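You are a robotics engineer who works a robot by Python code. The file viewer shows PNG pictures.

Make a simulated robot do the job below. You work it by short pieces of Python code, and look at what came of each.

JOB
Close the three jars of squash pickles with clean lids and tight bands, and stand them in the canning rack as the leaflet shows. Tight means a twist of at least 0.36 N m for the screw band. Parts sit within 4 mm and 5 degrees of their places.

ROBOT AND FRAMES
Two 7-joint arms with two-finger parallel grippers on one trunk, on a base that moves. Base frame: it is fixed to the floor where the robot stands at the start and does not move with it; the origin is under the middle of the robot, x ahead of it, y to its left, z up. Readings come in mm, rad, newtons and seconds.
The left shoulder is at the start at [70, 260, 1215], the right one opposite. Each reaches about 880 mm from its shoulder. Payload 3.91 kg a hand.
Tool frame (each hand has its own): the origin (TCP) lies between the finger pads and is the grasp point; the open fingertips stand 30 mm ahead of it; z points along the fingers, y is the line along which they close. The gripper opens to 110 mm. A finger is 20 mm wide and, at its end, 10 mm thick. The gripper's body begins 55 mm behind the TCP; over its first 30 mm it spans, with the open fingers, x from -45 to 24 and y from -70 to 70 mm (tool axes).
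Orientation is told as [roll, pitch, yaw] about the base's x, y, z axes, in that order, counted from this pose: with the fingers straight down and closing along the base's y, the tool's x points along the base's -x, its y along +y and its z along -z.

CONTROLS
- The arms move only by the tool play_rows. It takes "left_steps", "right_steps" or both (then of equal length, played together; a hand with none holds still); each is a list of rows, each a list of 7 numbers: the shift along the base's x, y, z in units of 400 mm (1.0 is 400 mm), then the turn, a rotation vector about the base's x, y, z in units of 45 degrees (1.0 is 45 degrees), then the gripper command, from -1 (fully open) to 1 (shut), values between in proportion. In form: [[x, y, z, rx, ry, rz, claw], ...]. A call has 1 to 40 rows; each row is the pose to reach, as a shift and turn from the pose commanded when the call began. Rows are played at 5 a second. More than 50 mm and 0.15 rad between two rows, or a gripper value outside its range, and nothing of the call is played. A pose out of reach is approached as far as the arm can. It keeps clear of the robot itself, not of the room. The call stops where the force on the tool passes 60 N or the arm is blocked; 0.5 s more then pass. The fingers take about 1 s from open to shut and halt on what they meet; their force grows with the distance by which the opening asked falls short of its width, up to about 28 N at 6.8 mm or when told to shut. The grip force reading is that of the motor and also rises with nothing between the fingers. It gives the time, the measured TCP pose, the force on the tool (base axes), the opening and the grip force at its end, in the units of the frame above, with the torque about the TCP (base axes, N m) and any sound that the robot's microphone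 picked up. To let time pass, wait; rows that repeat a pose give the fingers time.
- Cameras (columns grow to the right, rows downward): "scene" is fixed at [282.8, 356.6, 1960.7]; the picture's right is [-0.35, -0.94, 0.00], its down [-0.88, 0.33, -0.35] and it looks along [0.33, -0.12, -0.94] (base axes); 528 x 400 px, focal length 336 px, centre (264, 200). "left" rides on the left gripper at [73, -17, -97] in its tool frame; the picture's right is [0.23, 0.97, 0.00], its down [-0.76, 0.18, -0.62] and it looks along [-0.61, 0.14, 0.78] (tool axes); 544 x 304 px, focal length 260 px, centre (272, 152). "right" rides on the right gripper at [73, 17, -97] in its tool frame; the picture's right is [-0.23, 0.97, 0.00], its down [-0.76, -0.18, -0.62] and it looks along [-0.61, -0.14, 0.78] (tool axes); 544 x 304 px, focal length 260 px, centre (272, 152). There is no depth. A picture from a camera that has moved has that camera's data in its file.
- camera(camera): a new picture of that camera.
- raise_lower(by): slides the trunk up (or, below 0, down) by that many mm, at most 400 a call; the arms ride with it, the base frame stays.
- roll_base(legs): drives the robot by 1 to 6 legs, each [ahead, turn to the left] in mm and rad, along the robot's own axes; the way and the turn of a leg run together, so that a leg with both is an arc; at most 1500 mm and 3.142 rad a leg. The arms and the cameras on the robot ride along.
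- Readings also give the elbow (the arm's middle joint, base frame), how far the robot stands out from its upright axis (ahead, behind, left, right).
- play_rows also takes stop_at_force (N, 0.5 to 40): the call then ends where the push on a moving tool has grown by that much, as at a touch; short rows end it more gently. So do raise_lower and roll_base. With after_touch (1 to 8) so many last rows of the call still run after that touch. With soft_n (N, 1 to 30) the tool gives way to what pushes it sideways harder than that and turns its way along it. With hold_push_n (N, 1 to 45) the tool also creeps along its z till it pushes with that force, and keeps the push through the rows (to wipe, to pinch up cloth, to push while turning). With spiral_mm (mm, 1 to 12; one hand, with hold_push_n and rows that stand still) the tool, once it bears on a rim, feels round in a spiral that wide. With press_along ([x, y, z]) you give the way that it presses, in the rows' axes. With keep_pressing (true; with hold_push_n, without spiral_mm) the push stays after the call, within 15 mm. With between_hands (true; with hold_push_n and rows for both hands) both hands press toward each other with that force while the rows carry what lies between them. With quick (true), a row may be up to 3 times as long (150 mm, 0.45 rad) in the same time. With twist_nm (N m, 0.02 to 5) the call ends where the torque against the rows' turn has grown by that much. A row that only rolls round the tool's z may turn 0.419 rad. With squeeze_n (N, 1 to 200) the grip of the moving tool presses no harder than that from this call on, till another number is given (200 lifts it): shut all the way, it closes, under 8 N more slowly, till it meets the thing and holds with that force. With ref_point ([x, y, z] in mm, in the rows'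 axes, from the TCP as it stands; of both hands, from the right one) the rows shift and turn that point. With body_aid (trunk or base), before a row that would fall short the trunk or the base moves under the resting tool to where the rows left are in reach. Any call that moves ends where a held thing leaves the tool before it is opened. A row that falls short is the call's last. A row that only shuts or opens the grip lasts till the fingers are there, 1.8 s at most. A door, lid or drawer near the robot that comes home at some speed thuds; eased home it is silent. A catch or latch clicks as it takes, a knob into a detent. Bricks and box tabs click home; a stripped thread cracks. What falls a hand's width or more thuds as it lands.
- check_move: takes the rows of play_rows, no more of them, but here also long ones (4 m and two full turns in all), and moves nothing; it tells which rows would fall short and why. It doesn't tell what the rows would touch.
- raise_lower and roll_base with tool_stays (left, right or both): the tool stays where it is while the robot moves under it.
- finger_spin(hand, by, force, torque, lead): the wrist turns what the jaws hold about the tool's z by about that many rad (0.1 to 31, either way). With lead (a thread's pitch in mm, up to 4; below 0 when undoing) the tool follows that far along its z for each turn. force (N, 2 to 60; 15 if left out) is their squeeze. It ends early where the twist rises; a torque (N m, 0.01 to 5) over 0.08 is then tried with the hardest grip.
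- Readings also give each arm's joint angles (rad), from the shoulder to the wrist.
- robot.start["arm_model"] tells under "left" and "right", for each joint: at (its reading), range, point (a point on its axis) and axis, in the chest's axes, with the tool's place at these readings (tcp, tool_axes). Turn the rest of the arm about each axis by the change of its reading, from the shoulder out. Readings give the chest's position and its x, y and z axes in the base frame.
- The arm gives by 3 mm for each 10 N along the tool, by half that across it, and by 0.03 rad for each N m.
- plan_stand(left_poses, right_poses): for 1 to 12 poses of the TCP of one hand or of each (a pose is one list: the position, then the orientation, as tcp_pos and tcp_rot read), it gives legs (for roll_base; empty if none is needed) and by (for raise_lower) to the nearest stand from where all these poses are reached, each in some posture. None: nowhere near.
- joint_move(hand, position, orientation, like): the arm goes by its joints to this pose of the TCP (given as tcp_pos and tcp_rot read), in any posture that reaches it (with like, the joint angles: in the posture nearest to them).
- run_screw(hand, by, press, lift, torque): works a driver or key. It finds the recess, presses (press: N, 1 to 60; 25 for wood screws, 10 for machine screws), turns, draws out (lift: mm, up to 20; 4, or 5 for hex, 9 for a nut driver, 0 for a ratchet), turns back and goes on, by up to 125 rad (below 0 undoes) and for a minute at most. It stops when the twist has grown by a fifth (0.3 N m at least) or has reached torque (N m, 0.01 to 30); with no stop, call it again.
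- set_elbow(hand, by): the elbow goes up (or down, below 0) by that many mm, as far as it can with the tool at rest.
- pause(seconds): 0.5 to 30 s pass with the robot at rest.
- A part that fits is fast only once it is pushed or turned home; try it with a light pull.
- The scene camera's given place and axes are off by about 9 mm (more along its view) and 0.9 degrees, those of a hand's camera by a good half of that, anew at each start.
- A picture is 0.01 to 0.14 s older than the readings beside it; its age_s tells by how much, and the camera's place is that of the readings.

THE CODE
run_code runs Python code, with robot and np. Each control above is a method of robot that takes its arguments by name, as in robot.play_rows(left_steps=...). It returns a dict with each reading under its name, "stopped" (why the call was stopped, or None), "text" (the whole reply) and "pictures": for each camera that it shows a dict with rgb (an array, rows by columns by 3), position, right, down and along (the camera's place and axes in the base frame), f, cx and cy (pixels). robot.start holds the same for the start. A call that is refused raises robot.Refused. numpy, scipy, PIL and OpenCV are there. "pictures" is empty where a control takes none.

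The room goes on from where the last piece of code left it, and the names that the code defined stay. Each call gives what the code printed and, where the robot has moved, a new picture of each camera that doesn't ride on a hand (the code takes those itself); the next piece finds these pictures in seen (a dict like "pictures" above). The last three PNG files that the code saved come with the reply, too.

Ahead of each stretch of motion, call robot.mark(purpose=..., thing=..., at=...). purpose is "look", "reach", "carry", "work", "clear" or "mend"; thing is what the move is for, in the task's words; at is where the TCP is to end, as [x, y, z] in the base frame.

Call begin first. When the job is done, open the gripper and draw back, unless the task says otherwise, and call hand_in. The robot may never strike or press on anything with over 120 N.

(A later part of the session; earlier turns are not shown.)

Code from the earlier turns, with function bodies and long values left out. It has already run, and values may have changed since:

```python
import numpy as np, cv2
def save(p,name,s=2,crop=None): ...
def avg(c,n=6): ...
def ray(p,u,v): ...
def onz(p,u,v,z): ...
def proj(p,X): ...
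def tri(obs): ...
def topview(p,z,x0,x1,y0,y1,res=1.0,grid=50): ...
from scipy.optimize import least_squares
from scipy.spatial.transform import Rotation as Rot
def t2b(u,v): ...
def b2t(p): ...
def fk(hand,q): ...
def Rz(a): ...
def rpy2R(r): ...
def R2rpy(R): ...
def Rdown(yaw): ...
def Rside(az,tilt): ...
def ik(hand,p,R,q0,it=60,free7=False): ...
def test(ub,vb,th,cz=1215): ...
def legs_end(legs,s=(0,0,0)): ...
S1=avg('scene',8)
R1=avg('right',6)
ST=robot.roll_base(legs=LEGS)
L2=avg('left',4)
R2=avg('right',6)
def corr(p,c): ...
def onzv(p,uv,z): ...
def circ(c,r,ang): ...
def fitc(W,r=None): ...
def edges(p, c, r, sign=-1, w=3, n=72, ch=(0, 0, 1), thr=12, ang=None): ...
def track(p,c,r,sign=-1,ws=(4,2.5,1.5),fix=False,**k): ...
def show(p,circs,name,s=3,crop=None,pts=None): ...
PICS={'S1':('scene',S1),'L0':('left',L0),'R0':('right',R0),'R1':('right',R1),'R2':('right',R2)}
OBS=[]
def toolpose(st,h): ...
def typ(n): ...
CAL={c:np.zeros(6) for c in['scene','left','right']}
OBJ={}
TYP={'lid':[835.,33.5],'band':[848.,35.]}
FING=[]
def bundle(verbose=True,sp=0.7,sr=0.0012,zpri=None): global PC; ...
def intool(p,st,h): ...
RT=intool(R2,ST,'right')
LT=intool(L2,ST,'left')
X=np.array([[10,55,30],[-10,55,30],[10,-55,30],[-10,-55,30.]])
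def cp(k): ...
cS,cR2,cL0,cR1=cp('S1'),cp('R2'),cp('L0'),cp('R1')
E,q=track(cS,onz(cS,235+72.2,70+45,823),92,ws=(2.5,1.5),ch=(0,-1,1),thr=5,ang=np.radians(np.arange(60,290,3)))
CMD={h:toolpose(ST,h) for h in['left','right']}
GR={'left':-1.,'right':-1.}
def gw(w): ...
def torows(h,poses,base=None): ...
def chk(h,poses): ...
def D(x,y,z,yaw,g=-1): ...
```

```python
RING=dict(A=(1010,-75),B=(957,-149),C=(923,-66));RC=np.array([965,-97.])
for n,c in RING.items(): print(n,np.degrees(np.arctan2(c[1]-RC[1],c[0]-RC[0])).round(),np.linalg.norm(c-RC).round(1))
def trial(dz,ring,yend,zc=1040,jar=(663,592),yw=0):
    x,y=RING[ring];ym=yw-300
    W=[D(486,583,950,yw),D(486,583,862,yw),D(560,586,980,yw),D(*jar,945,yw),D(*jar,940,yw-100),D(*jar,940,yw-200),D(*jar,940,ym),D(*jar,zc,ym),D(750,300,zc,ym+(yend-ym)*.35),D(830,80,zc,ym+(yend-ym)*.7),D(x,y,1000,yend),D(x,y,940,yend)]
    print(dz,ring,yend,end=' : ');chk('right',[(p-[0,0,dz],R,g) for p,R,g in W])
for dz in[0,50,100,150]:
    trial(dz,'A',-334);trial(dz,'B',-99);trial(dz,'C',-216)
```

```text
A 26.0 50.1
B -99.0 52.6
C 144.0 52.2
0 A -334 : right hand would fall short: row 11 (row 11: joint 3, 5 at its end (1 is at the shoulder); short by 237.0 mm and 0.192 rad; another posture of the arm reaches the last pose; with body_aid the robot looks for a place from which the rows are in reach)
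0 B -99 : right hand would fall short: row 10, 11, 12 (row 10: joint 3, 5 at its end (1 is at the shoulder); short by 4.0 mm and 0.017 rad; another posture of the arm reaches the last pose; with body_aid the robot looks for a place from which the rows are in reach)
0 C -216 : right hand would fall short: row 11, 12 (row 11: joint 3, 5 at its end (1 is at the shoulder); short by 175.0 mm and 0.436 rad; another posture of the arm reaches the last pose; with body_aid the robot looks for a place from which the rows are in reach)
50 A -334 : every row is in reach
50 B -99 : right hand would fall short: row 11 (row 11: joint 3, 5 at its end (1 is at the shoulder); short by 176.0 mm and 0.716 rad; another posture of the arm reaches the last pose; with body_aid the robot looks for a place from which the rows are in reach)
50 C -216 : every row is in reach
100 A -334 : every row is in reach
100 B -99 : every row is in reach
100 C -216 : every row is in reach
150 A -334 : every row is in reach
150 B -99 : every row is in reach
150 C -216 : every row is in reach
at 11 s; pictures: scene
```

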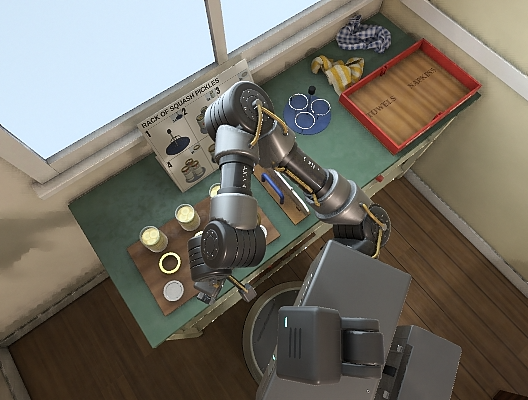

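```python
def chest(st): return np.array(st['chest position'],float),np.array(st['chest axes']).T
c0,C0=chest(ST);c1=c0+[0,0,100]
JAR=dict(L=np.array([664,593.]),M=np.array([695,467.]),R=onz(cS,120+888/9,170+197/9,920)[:2]);print(JAR)
def hold(n,az,back=0,z=880,tilt=11):
    R=Rside(np.radians(az),np.radians(tilt));return np.r_[JAR[n],z]-(16+back)*R[:,2],R
q=np.array([0.9,0.4,-1.4,1.3,-0.08,0.33,-2.2])
for n,az in[('L',-20),('M',-27),('R',-20)]:
    p,R=hold(n,az);q,e,pts=ik('left',C0.T@(p-c1),C0.T@R,q);print(n,q.round(2),e.round(1),[np.r_[b2t(C0@a+c1),(C0@a+c1)[2]].round() for a in pts[3:6]])
pW=np.array([500,760,930.]);RW=Rside(np.radians(-30),np.radians(11))
qa=np.array(ST['left_joint angles'])
for seed in [[0.9,0.4,-1.4,1.3,-0.08,0.33,-2.2],[1.3,0.6,-2.0,1.3,0.3,0.5,-1.7],[0.3,0.3,-0.5,1.5,-0.5,0.3,-2.6]]:
    qb,e,pts=ik('left',C0.T@(pW-c1),C0.T@RW,seed);print('target',qb.round(2),e.round(1))
    for s in np.linspace(0,1,9):
        t,R,pts,_=fk('left',qa+(qb-qa)*s);f=lambda a:np.r_[b2t(C0@a+c1),(C0@a+c1)[2]].round()
        print('   ',round(s,2),'elbow',f(pts[3]),'wrist',f(pts[5]),'tcp',f(t))
```

```text
{'L': array([664., 593.]), 'M': array([695., 467.]), 'R': array([728.53911825, 340.60449418])}
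L [ 0.76  0.24 -1.32  1.05 -0.06  0.3  -2.37] 0.0 [array([ 352.,  596., 1049.]), array([558., 549., 949.]), array([625., 522., 919.])]
M [ 0.71  0.06 -1.31  1.04 -0.12  0.22 -2.48] 0.0 [array([ 376.,  533., 1034.]), array([578., 452., 947.]), array([638., 412., 919.])]
R [ 0.58 -0.19 -1.35  0.98  0.08 -0.   -2.59] 0.0 [array([ 380.,  429., 1014.]), array([561., 305., 934.]), array([624., 262., 919.])]
target [ 0.88  0.64 -1.35  1.11 -0.26  0.75 -2.33] 0.0
    0.0 elbow [ 154.  718. 1547.] wrist [ 384.  753. 1386.] tcp [ 386.  752. 1196.]
    0.12 elbow [  76.  738. 1504.] wrist [ 314.  826. 1370.] tcp [ 356.  805. 1186.]
    0.25 elbow [  19.  751. 1439.] wrist [ 252.  878. 1318.] tcp [ 335.  842. 1151.]
    0.38 elbow [  -8.  759. 1361.] wrist [ 219.  906. 1240.] tcp [ 334.  858. 1096.]
    0.5 elbow [-1.00e+00  7.63e+02  1.28e+03] wrist [ 224.  911. 1148.] tcp [ 362.  850. 1033.]
    0.62 elbow [  37.  762. 1207.] wrist [ 269.  893. 1063.] tcp [420. 819. 975.]
    0.75 elbow [ 101.  755. 1152.] wrist [ 346.  856. 1000.] tcp [501. 765. 936.]
    0.88 elbow [ 184.  741. 1121.] wrist [442. 804. 967.] tcp [590. 693. 921.]
    1.0 elbow [ 273.  716. 1118.] wrist [541. 741. 966.] tcp [674. 611. 930.]
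target [ 0.98  0.65 -1.63  1.12  0.07  0.76 -2.11] 0.0
    0.0 elbow [ 154.  718. 1547.] wrist [ 384.  753. 1386.] tcp [ 386.  752. 1196.]
    0.12 elbow [  74.  737. 1505.] wrist [ 311.  828. 1366.] tcp [ 356.  807. 1183.]
    0.25 elbow [  16.  749. 1440.] wrist [ 247.  880. 1310.] tcp [ 335.  844. 1145.]
    0.38 elbow [ -10.  758. 1360.] wrist [ 214.  906. 1226.] tcp [ 336.  859. 1088.]
    0.5 elbow [-1.000e+00  7.620e+02  1.279e+03] wrist [ 222.  907. 1131.] tcp [ 367.  850. 1022.]
    0.62 elbow [  40.  763. 1208.] wrist [ 271.  886. 1046.] tcp [428. 815. 965.]
    0.75 elbow [ 107.  758. 1157.] wrist [351. 847. 987.] tcp [509. 759. 928.]
    0.88 elbow [ 192.  746. 1133.] wrist [445. 797. 960.] tcp [595. 688. 917.]
    1.0 elbow [ 281.  724. 1136.] wrist [541. 741. 966.] tcp [674. 611. 930.]
target [ 0.77  0.56 -0.91  1.01 -0.76  0.66 -2.7 ] 0.0
    0.0 elbow [ 154.  718. 1547.] wrist [ 384.  753. 1386.] tcp [ 386.  752. 1196.]
    0.12 elbow [  77.  740. 1501.] wrist [ 317.  826. 1376.] tcp [ 357.  809. 1191.]
    0.25 elbow [  21.  753. 1434.] wrist [ 256.  880. 1330.] tcp [ 333.  848. 1160.]
    0.38 elbow [  -5.  761. 1353.] wrist [ 220.  911. 1256.] tcp [ 328.  867. 1107.]
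    0.5 elbow [1.000e+00 7.620e+02 1.269e+03] wrist [ 221.  920. 1167.] tcp [ 353.  862. 1043.]
    0.62 elbow [  39.  758. 1192.] wrist [ 263.  905. 1080.] tcp [408. 832. 983.]
    0.75 elbow [ 104.  746. 1133.] wrist [ 339.  869. 1011.] tcp [489. 779. 939.]
    0.88 elbow [ 187.  725. 1098.] wrist [437. 813. 972.] tcp [583. 703. 921.]
    1.0 elbow [ 278.  693. 1089.] wrist [541. 741. 966.] tcp [674. 611. 930.]
at 11 s; pictures: none, as the robot has not moved
```

```python
def brief(r):
    t=r['text'].split('\n');print('\n'.join(l for l in t if not l.startswith(('chest axes','stands out','trunk travel','robot x'))))
robot.mark(purpose='reach',thing='jars and canning rack (trunk to working height)',at=[float(a) for a in ST['right_tcp_pos']])
ST=robot.raise_lower(by=100,tool_stays='both');brief(ST)
CMD={h:toolpose(ST,h) for h in['left','right']}
c1,C0=chest(ST);qa=np.array(ST['left_joint angles'])
qb,e,pts=ik('left',C0.T@(pW-c1),C0.T@RW,[0.95,0.6,-1.5,1.2,-0.08,0.7,-2.2]);print('target',qb.round(2),e.round(1))
for s in np.linspace(0,1,9):
    t,R,pts,_=fk('left',qa+(qb-qa)*s);f=lambda a:np.r_[b2t(C0@a+c1),(C0@a+c1)[2]].round()
    print('   ',round(s,2),'elbow',f(pts[3]),'wrist',f(pts[5]),'tcp',f(t))
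print(R2rpy(RW))
```

```text
clock: 13.1
left_tcp_pos: [187.5, 825.8, 1094.2]
left_tcp_rot: [-0.006, -0.005, 0.75]
left_wrist_force: [0.3, -0.1, -0.3]
left_wrist_torque: [0.0, 0.02, 0.0]
left_gripper_width: 109.9
left_grasp_force: 0.1
left_joint angles: [-0.71, 2.299, 0.339, 2.04, -0.881, 0.257, 2.506]
left_elbow: [-9.5, 772.9, 1491.6]
right_tcp_pos: [419.3, 400.4, 1179.8]
right_tcp_rot: [0.0, -0.001, 0.761]
right_wrist_force: [1.0, 0.2, 0.2]
right_wrist_torque: [-0.01, 0.02, 0.0]
right_gripper_width: 109.7
right_grasp_force: 0.1
right_joint angles: [2.0, 0.044, -1.475, 2.306, -1.353, 0.389, -2.386]
right_elbow: [643.3, 313.1, 1476.4]
chest position: [170.8, 205.7, 1314.5]
stops so far: 1
target [ 0.89  0.65 -1.38  1.13 -0.21  0.75 -2.3 ] 0.0
    0.0 elbow [ 185.  751. 1492.] wrist [ 386.  754. 1284.] tcp [ 388.  754. 1094.]
    0.12 elbow [  99.  761. 1467.] wrist [ 318.  824. 1283.] tcp [ 354.  812. 1097.]
    0.25 elbow [  33.  764. 1415.] wrist [ 254.  871. 1248.] tcp [ 326.  847. 1073.]
    0.38 elbow [  -2.  763. 1344.] wrist [ 215.  893. 1183.] tcp [ 320.  857. 1029.]
    0.5 elbow [  -3.  761. 1266.] wrist [ 216.  893. 1104.] tcp [347. 844. 976.]
    0.62 elbow [  32.  757. 1195.] wrist [ 259.  874. 1029.] tcp [408. 810. 929.]
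    0.75 elbow [  96.  751. 1142.] wrist [338. 840. 975.] tcp [492. 756. 903.]
    0.88 elbow [ 180.  740. 1116.] wrist [437. 795. 954.] tcp [586. 687. 904.]
    1.0 elbow [ 273.  720. 1119.] wrist [541. 741. 966.] tcp [674. 611. 930.]
[-2.22044605e-16  1.37881011e+00  2.61799388e+00]
at 13 s; pictures: scene
```

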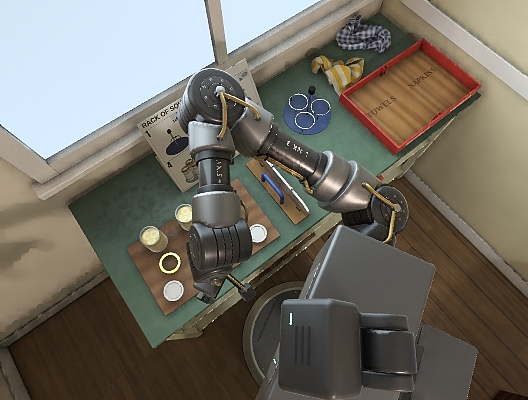

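```python
pW=np.array([500,760,935.])
robot.mark(purpose='reach',thing='first jar (to hold it)',at=pW.tolist())
ST=robot.joint_move(hand='left',position=pW.tolist(),orientation=R2rpy(RW).tolist(),like=qb.tolist());brief(ST)
CMD['left']=(pW.copy(),RW.copy())
L3=avg('left',4);R3=avg('right',4);save(L3,'a.png',2);save(R3,'b.png',2)
```

```text
clock: 18.6
left_tcp_pos: [500.8, 760.7, 934.9]
left_tcp_rot: [-0.007, 1.378, 2.612]
left_wrist_force: [-0.5, -0.3, 0.1]
left_wrist_torque: [0.01, 0.02, 0.05]
left_gripper_width: 109.9
left_grasp_force: 0.1
left_joint angles: [0.906, 0.663, -1.396, 1.14, -0.197, 0.744, -2.285]
left_elbow: [83.2, 760.3, 1123.0]
right_tcp_pos: [419.6, 401.6, 1179.2]
right_tcp_rot: [0.0, -0.001, 0.761]
right_wrist_force: [0.9, -0.7, -0.2]
right_wrist_torque: [0.04, 0.01, 0.0]
right_gripper_width: 109.7
right_grasp_force: 0.1
right_joint angles: [2.002, 0.045, -1.473, 2.304, -1.354, 0.393, -2.388]
right_elbow: [640.8, 312.7, 1476.6]
chest position: [170.8, 205.9, 1314.0]
stops so far: 1
at 19 s; pictures: scene, a.png, b.png
```

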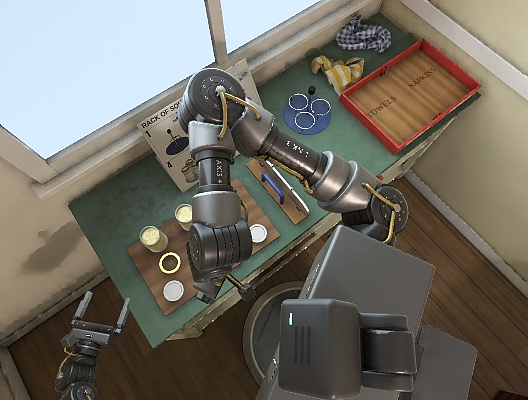

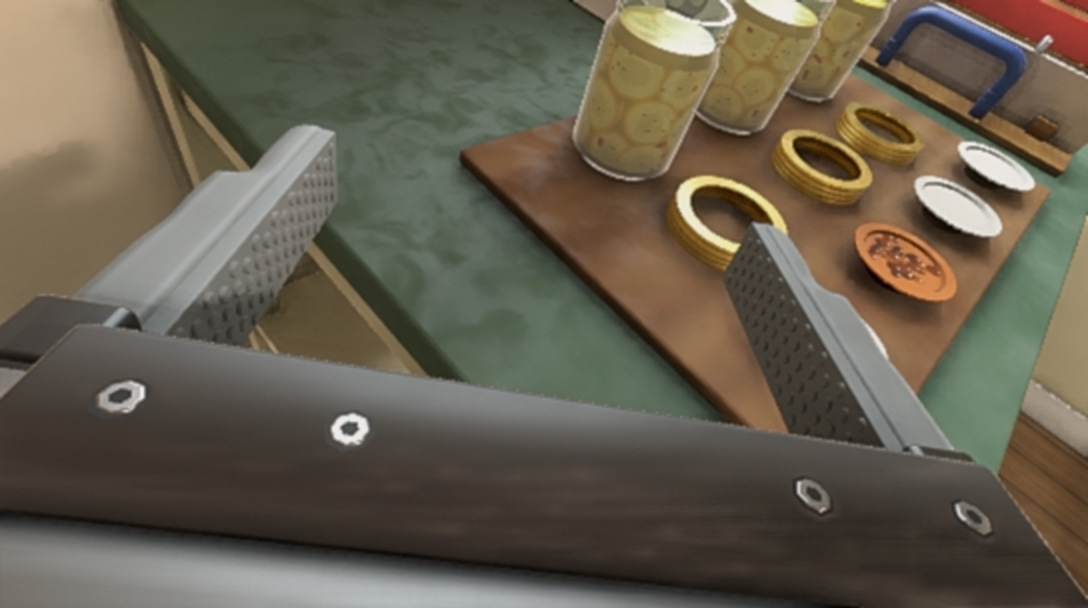

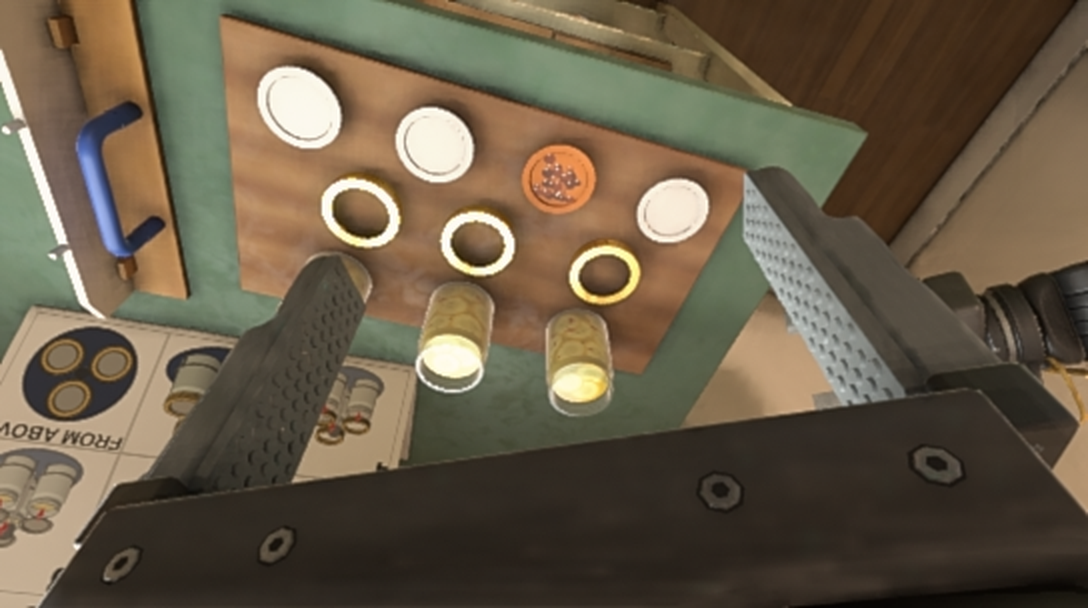

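```python
L3=avg('left',10);R3=avg('right',6);S3=avg('scene',4)
save(L3,'a.png',10,(380,40,530,170));save(S3,'b.png',9,(40,280,150,400))
PICS['L3']=('left',L3);PICS['R3']=('right',R3)
def addobs(k,names,ws=(3,1.5,1.2),**kw):
    p=cp(k);allp=[]
    for n in names:
        z,r=TYP[typ(n)];kk=dict(ch=(0,0,1) if typ(n)=='lid' else (0,.6,.4));kk.update(kw)
        E,q=track(p,np.r_[OBJ[n],z],r,ws=ws,**kk)
        if E is None: print(k,n,'none');continue
        print(k,n,q.round(1),(q[:2]-OBJ[n]).round(1),len(E));OBS.append((k,n,E));allp+=list(E)
    return allp
addobs('R3',['lidL','lidM','lidR','bandL','bandM','bandR'])
show(cp('L3'),[(np.r_[OBJ[n],TYP[typ(n)][0]],TYP[typ(n)][1]) for n in OBJ]+[(np.r_[JAR[n],825],33) for n in JAR],'c.png',6,(270,0,530,170))
```

```text
R3 lidL [485.7 583.6  32.8] [-0.4  0.6] 72
R3 lidM [540.9 370.4  32.7] [-0.8  0.8] 72
R3 lidR [568.5 263.8  32.7] [-0.9  1.1] 72
R3 bandL [577.  571.   35.3] [-0.5  0.5] 72
R3 bandM [609.5 445.1  35.5] [-0.7  0.6] 72
R3 bandR [635.5 337.6  35.4] [-0.9  0.8] 72
at 19 s; pictures: a.png, b.png, c.png
```

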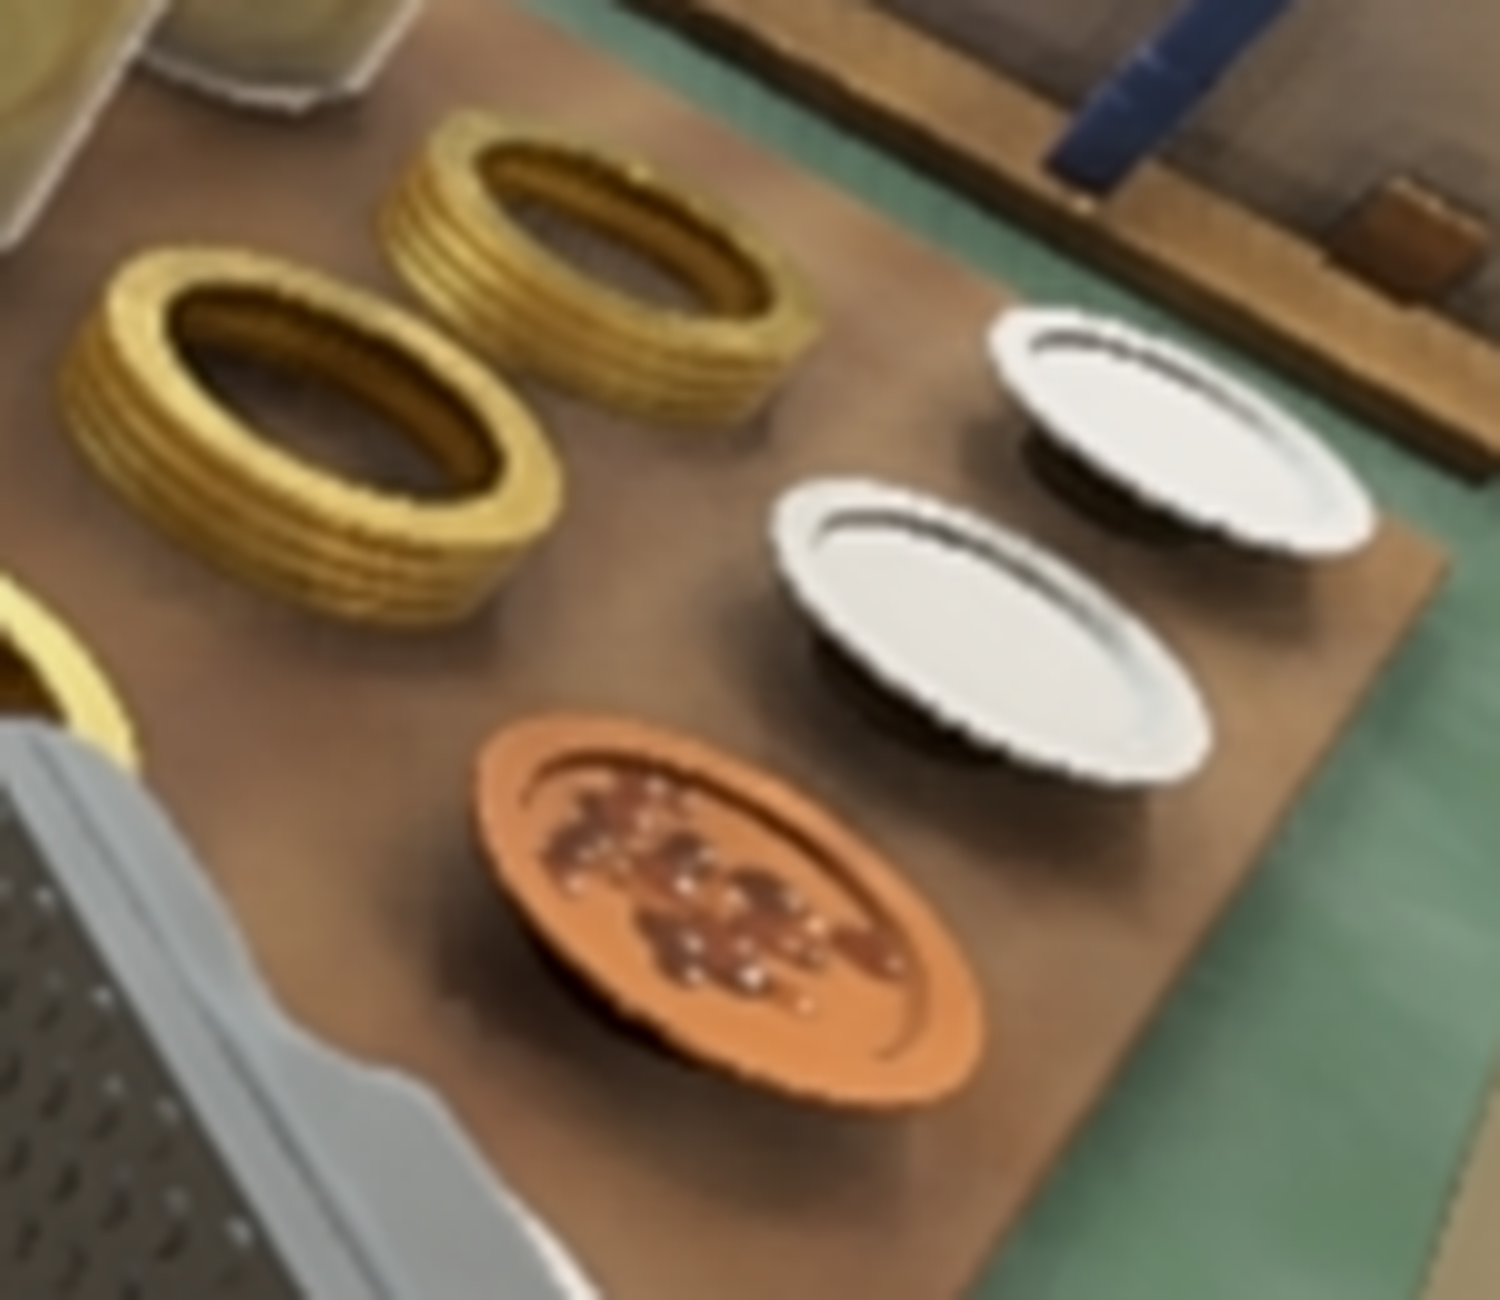

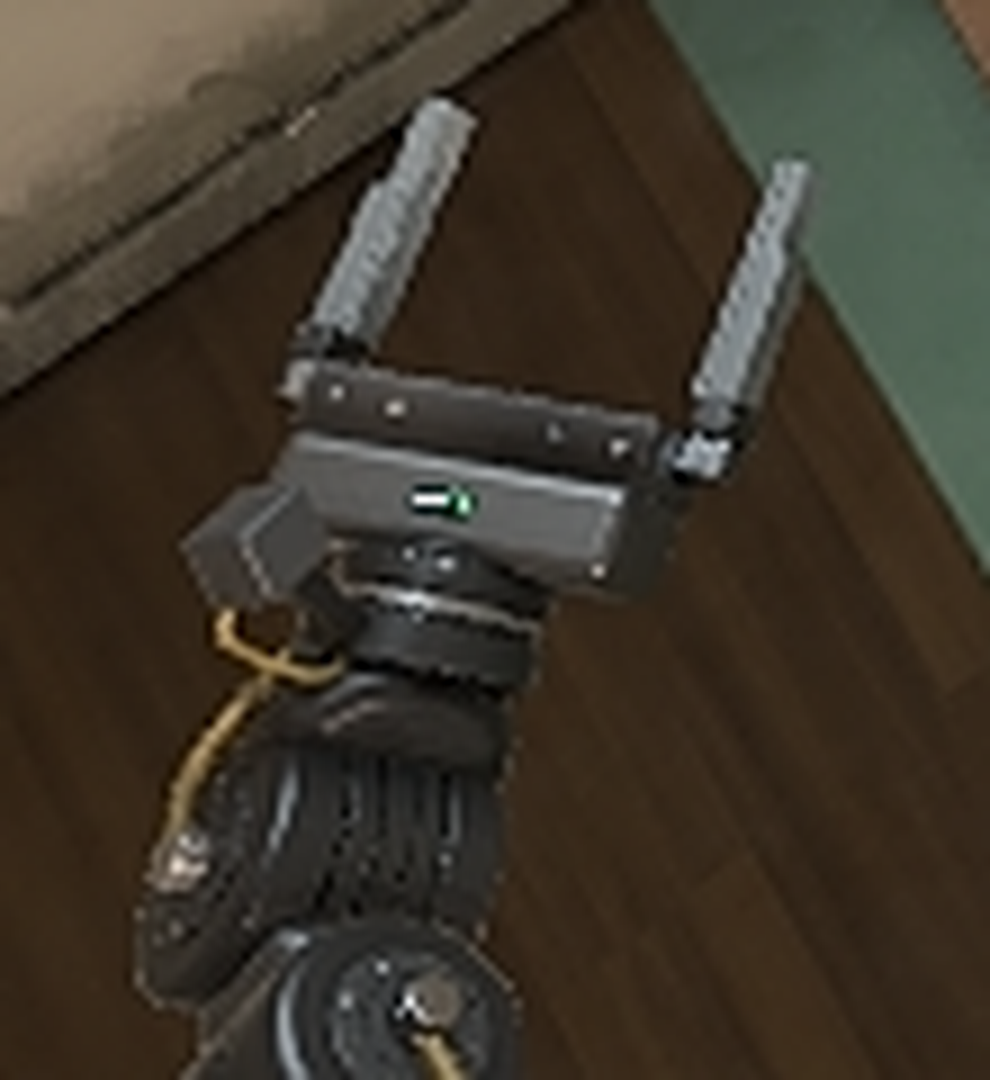

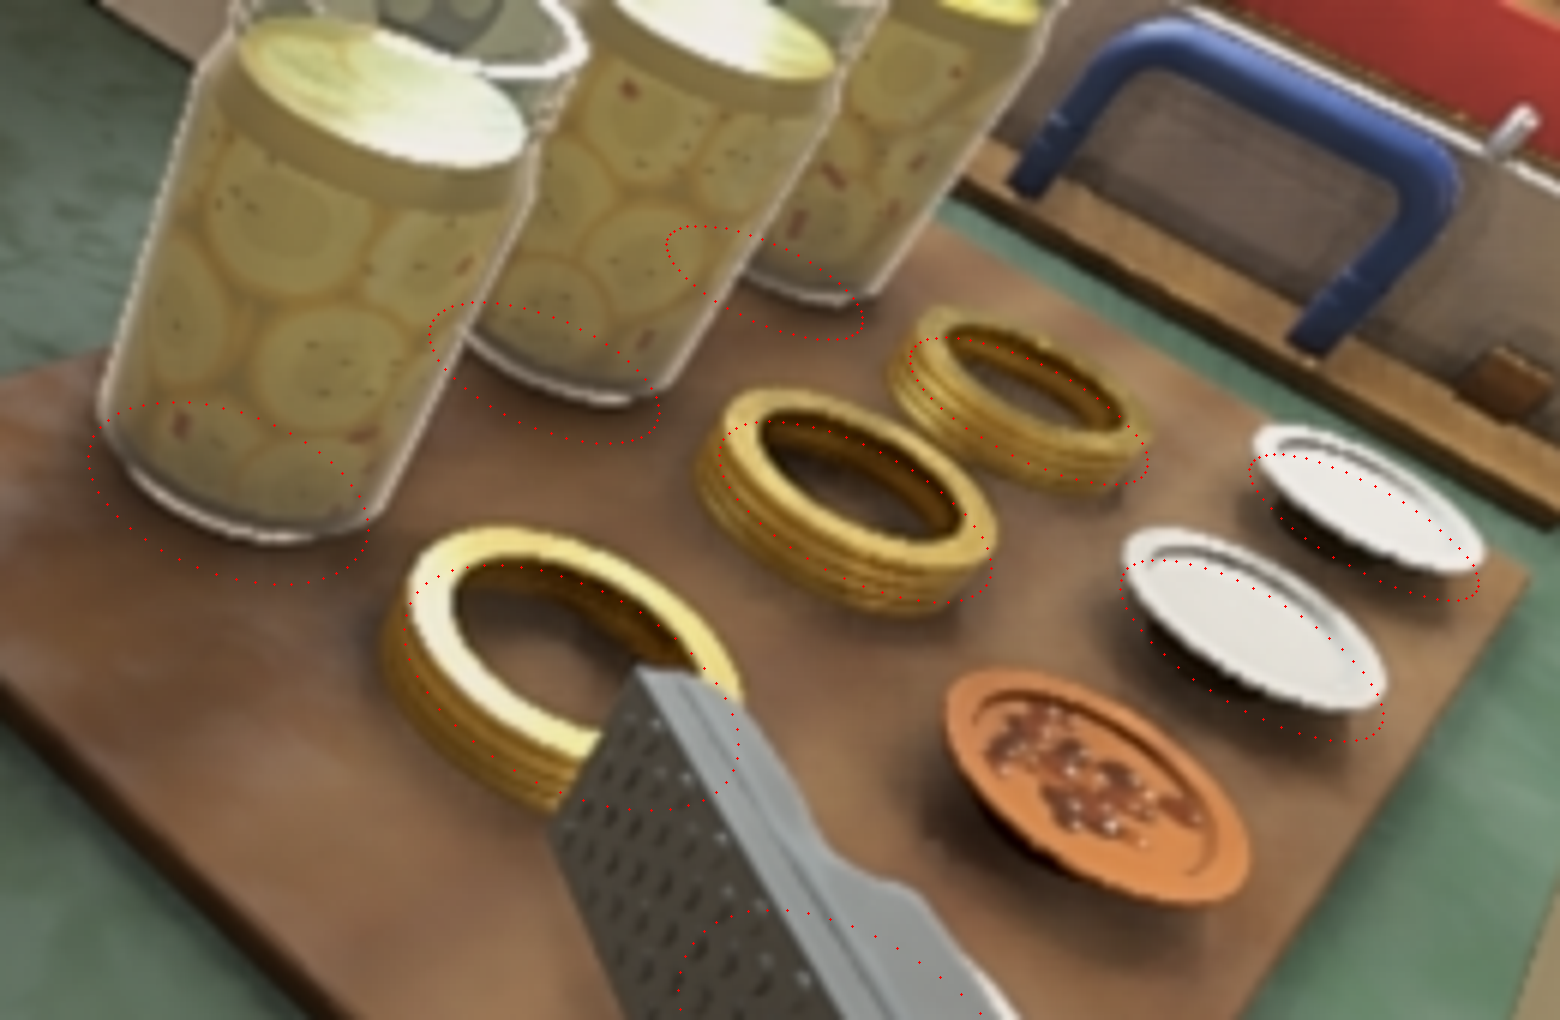

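```python
p=cp('L3');allp=[]
for n,(u,v) in dict(lidM=(1254,620),lidR=(1368,500),bandM=(860,477),bandL=(574,650)).items():
    z=848;r=TYP[typ(n)][1]
    E,q=track(p,onz(p,270+u/6,v/6,z),r,ws=(1.5,1.2),ch=(0,0,1) if n[0]=='l' else (.3,.4,.3),thr=8)
    if n=='bandL': E=E[(E[:,1]<108)|(E[:,0]<365)]
    print(n,q.round(1),len(E));OBS.append(('L3',n,E));allp+=list(E)
bundle()
show(cp('L3'),[(np.r_[OBJ[n],TYP[typ(n)][0]],TYP[typ(n)][1]) for n in OBJ]+[(np.r_[JAR[n],828],33) for n in JAR],'c.png',6,(270,0,530,170),allp)
```

```text
lidM [545.9 372.6  33. ] 43
lidR [573.9 264.9  33.4] 35
bandM [613.6 446.   34.9] 68
bandL [580.4 571.6  34.8] 45
S1 lidL 0.11; S1 lidM 0.12; S1 lidR 0.1; S1 bandL 0.15; S1 bandM 0.17; S1 bandR 0.16; L0 lidL 0.11; L0 lidM 0.11; L0 bandL 0.13; L0 bandM 0.14; L0 bandR 0.16; R0 lidM 0.14; R0 bandR 0.17; R1 lidL 0.13; R1 lidM 0.19; R1 bandM 0.17; R1 bandR 0.18; R2 lidL 0.11; R2 lidM 0.12; R2 lidR 0.11; R2 bandL 0.11; R2 bandM 0.17; R2 bandR 0.17; R3 lidL 0.1; R3 lidM 0.09; R3 lidR 0.13; R3 bandL 0.14; R3 bandM 0.14; R3 bandR 0.17; L3 lidM 0.25; L3 lidR 0.28; L3 bandM 0.21; L3 bandL 0.13; 
scene [ 2.  -0.8  2.5] [0.35 0.51 0.61] sd [5.2 5.1 2.4] bias 0.11
left [-0.3  1.8  5.7] [-0.67 -0.3   0.04] sd [0.4 0.4 0.5] bias 0.32
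right [ 0.8 -4.   3.8] [ 0.55  0.33 -0.31] sd [0.4 0.4 0.5] bias 0.37
S1 [ 0. -0.  0.] [0. 0. 0.] | L0 [-0.  -0.1 -0.1] [ 0.04 -0.15 -0.  ] | R0 [ 1.   0.3 -0.2] [ 0.07  0.06 -0.01] | R1 [0.1 1.1 1. ] [0.06 0.05 0.07] | R2 [-0.2  0.1  0.3] [-0.01  0.    0.04] | L3 [ 0.1  1.5 -0.3] [-0.05  0.01  0.03] | R3 [-0.8  0.5 -0.3] [-0.01 -0.04 -0.03] | 
bandL [579.4 569.1] [0.9 0.7]
bandM [611.3 443.6] [0.9 0.8]
bandR [637.  336.3] [1.  0.9]
lidL [488.4 582. ] [0.8 0.7]
lidM [542.9 369.3] [0.8 0.8]
lidR [570.1 262.9] [0.9 1. ]
band [843.7  34.6] [1.  0.3]
lid [843.4  32.1] [1.  0.3]
at 19 s; pictures: c.png
```

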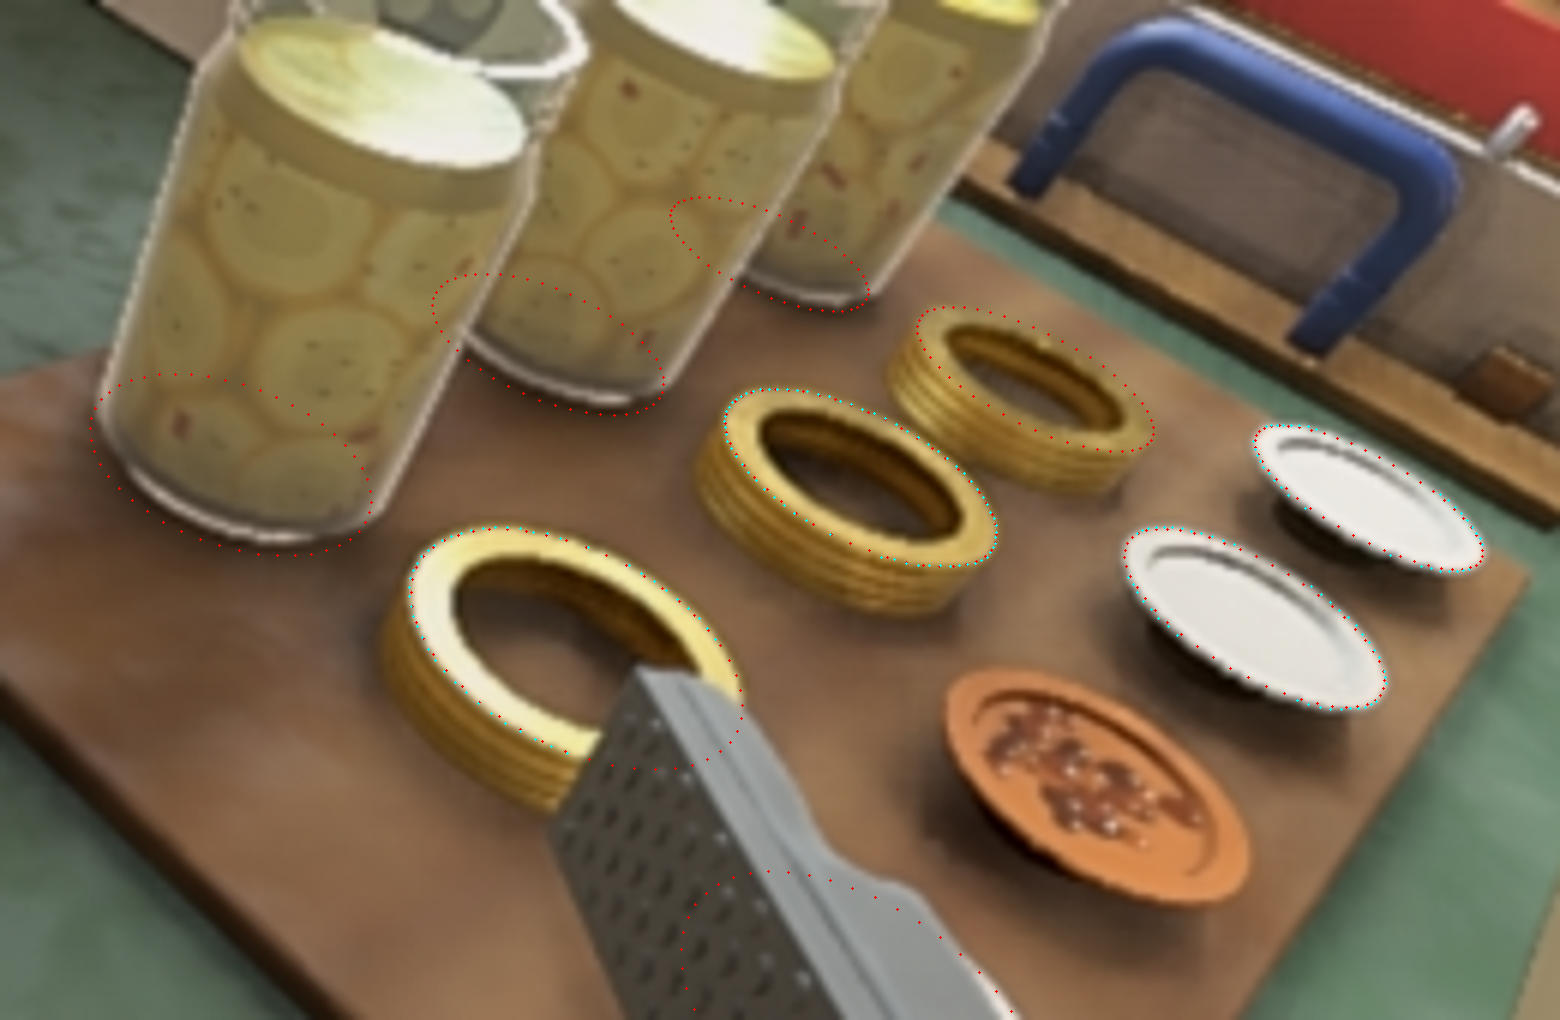

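```python
from scipy.ndimage import gaussian_filter1d
def path(h,wps,vmax=38,wmax=0.125,smooth=10,n=None,start=None):
    # wps: (pos,R,grip); rounded corners, eased ends
    p0,R0_=start or CMD[h];Pp=[np.array(p0,float)];RR=[R0_];G=[GR[h]]
    for p,R,g in wps: Pp.append(np.array(p,float));RR.append(R);G.append(g)
    dp=[];dq=[];dg=[]
    for i in range(len(wps)):
        rv=Rot.from_matrix(RR[i+1]@RR[i].T).as_rotvec()
        m=max(2,int(40*max(np.linalg.norm(Pp[i+1]-Pp[i])/vmax,np.linalg.norm(rv)/wmax)))
        for s in np.arange(1 if i else 0,m+1)/m:
            dp.append(Pp[i]+(Pp[i+1]-Pp[i])*s);qq=(Rot.from_rotvec(rv*s)*Rot.from_matrix(RR[i])).as_quat()
            if dq and qq@dq[-1]<0: qq=-qq
            dq.append(qq);dg.append(G[i]+(G[i+1]-G[i])*s)
    A=np.c_[dp,dq,dg];N=len(A);sg=max(0.5,min(smooth/vmax*40,N/8));pad=min(N-1,int(4*sg)+1)
    B=np.r_[2*A[0]-A[pad:0:-1],A,2*A[-1]-A[-2:-pad-2:-1]];A=gaussian_filter1d(B,sg,axis=0)[pad:pad+N]
    T=(N-1)/40;ramp=2.0
    if n is None: n=max(2,int(np.ceil(T+ramp)))
    ramp=min(ramp,n/2);tt=np.linspace(0,n,400);v=np.clip(np.minimum(tt,n-tt)/ramp,0,1);s=np.cumsum(v);s/=s[-1]
    out=[]
    for k in range(1,n+1):
        x=np.interp(k,tt,s)*(N-1);i=min(int(x),N-2);a=A[i]+(A[i+1]-A[i])*(x-i)
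        out.append((a[:3],Rot.from_quat(a[3:7]).as_matrix(),float(np.clip(a[7],-1,1))))
    out[-1]=(Pp[-1],RR[-1],G[-1]);return out
def play(quiet=False,**kw):
    global ST
    ps={h:kw.pop(h) for h in['left','right'] if h in kw};n=max(len(v) for v in ps.values())
    ps={h:v+[v[-1]]*(n-len(v)) for h,v in ps.items()}
    ST=robot.play_rows(**{h+'_steps':torows(h,v) for h,v in ps.items()},**kw)
    for h,v in ps.items():
        GR[h]=v[-1][2]
        CMD[h]=toolpose(ST,h) if ST['stopped'] else (np.array(v[-1][0],float),v[-1][1])
    if not quiet: brief(ST)
    return ST
def mark(purpose,thing,at): robot.mark(purpose=purpose,thing=thing,at=[round(float(a),1) for a in at])
YW=14
w=D(*OBJ['lidL'],925,YW,gw(86))
mark('reach','clean lid',[*OBJ['lidL'],869])
P_=path('right',[D(478,560,1000,YW+3,gw(86)),w]);print(len(P_));chk('right',P_)
play(right=P_)
R4=avg('right',6);PICS['R4']=('right',R4);ST4=ST
allp=addobs('R4',['lidL'],ws=(6,2.5,1.5))
show(cp('R4'),[(np.r_[OBJ[n],TYP[typ(n)][0]],TYP[typ(n)][1]) for n in OBJ],'a.png',3,None,allp)
```

```text
11
every row is in reach
clock: 21.2
left_tcp_pos: [500.9, 760.7, 935.0]
left_tcp_rot: [-0.001, 1.38, 2.62]
left_wrist_force: [0.6, -0.6, -0.3]
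left_wrist_torque: [0.03, 0.06, -0.02]
left_gripper_width: 109.9
left_grasp_force: 0.0
left_joint angles: [0.906, 0.663, -1.395, 1.141, -0.197, 0.744, -2.285]
left_elbow: [83.2, 760.3, 1123.0]
right_tcp_pos: [483.7, 582.3, 925.4]
right_tcp_rot: [-0.005, 0.0, 0.245]
right_wrist_force: [-0.7, 0.1, 0.1]
right_wrist_torque: [-0.02, 0.01, 0.0]
right_gripper_width: 86.1
right_grasp_force: 0.0
right_joint angles: [1.583, -0.246, -2.114, 1.297, -1.047, 0.155, -2.616]
right_elbow: [582.8, 397.1, 1300.1]
right joints allow a turn about the tool's z of: [5.76, -0.698]
chest position: [170.9, 206.0, 1314.1]
stops so far: 1
R4 lidL [488.  583.2  32.3] [-0.4  1.1] 72
at 21 s; pictures: scene, a.png
```

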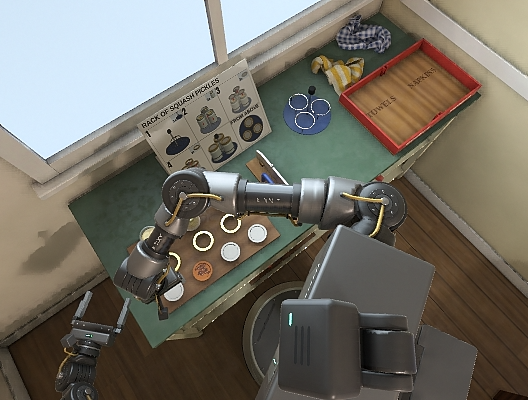

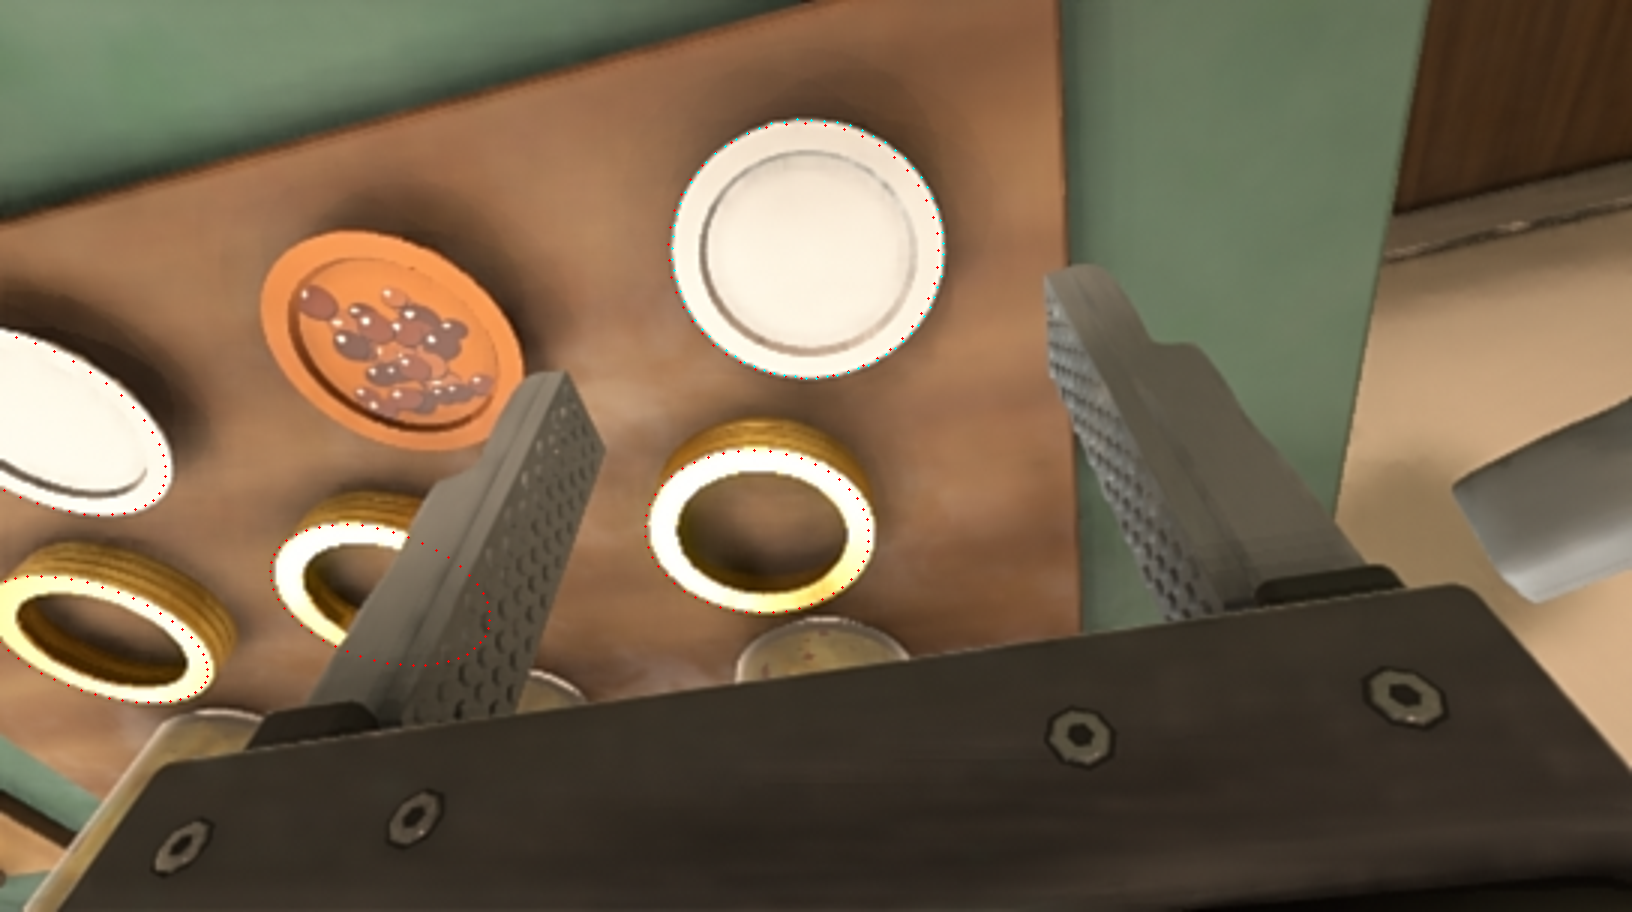

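```python
print(intool(R4,ST,'right')['position'],intool(R3,{'right_tcp_pos':[419.6,401.6,1179.2],'right_tcp_rot':[0,-0.001,0.761]},'right')['position'],RT['position'])
print(robot.camera(camera='right')['pictures']['right']['position'],R4['position'])
allp=addobs('R4',['bandL','bandR','lidM'],ws=(2.5,1.5))
bundle()
cS,cR2,cR3,cL3,cR4=[cp(k) for k in['S1','R2','R3','L3','R4']]
print('rimM',tri([(cS,120+582/9,170+390/9),(cR2,80+581/4,735/4)]))
print('rimL',tri([(cS,120+267/9,170+591/9),(cR2,80+840/4,783/4)]))
print('board',tri([(cS,120+1443/9,170+584/9),(cR2,80+122/4,38/4),(cL3,380+1452/10,40+556/10)]))
save(R3,'a.png',12,(195,130,325,220));save(S1,'b.png',12,(130,175,240,260))
```

```text
[ 71.08680149  17.79597635 -98.59021189] [ 73.77086362  18.42664406 -98.37382004] [ 72.58643502  17.39217516 -98.34536946]
[ 410.3  582.8 1023.9] [ 410.3  582.8 1023.9]
R4 bandL [578.6 570.6  34.8] [-0.8  1.5] 71
R4 bandR [636.4 338.6  34.9] [-0.6  2.4] 59
R4 lidM [542.3 371.   32.6] [-0.6  1.7] 42
S1 lidL 0.12; S1 lidM 0.13; S1 lidR 0.1; S1 bandL 0.15; S1 bandM 0.18; S1 bandR 0.16; L0 lidL 0.11; L0 lidM 0.11; L0 bandL 0.12; L0 bandM 0.15; L0 bandR 0.16; R0 lidM 0.14; R0 bandR 0.17; R1 lidL 0.13; R1 lidM 0.18; R1 bandM 0.17; R1 bandR 0.18; R2 lidL 0.12; R2 lidM 0.12; R2 lidR 0.11; R2 bandL 0.11; R2 bandM 0.17; R2 bandR 0.17; R3 lidL 0.1; R3 lidM 0.09; R3 lidR 0.13; R3 bandL 0.13; R3 bandM 0.14; R3 bandR 0.17; L3 lidM 0.26; L3 lidR 0.29; L3 bandM 0.21; L3 bandL 0.13; R4 lidL 0.14; R4 bandL 0.19; R4 bandR 0.17; R4 lidM 0.15; 
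scene [ 2.2 -0.7  2.1] [0.34 0.49 0.58] sd [5.2 5.1 2.4] bias 0.1
left [-0.4  1.7  5.7] [-0.68 -0.27 -0.  ] sd [0.4 0.4 0.5] bias 0.29
right [ 0.7 -3.8  3.8] [ 0.61  0.34 -0.32] sd [0.3 0.3 0.5] bias 0.34
S1 [ 0. -0.  0.] [0. 0. 0.] | L0 [ 0.1 -0.3 -0.1] [ 0.07 -0.14  0.02] | R0 [ 0.9  0.3 -0.1] [ 0.07  0.05 -0.01] | R1 [0.2 1.1 1. ] [0.05 0.06 0.07] | R2 [-0.   0.2  0.4] [-0.02  0.02  0.03] | L3 [-0.3  2.1 -0.4] [-0.06  0.    0.01] | R3 [-0.6  0.5 -0.2] [-0.02 -0.02 -0.04] | R4 [-0.8  0.1 -0.2] [ 0.01 -0.04  0.02] | 
bandL [579.2 569.5] [0.6 0.6]
bandM [611.3 443.8] [0.7 0.6]
bandR [637.  336.5] [0.8 0.7]
lidL [488.1 582.2] [0.6 0.5]
lidM [542.7 369.4] [0.6 0.6]
lidR [570. 263.] [0.8 0.7]
band [843.1  34.6] [0.8 0.1]
lid [843.   32.1] [0.8 0.1]
rimM (array([696. , 466. , 924.3]), [0.4, 0.4])
rimL (array([665.4, 591.5, 919.8]), [0.2, 0.2])
board (array([539.7, 189.4, 827.7]), [0.4, 0.4, 0.8])
at 21 s; pictures: a.png, b.png
```

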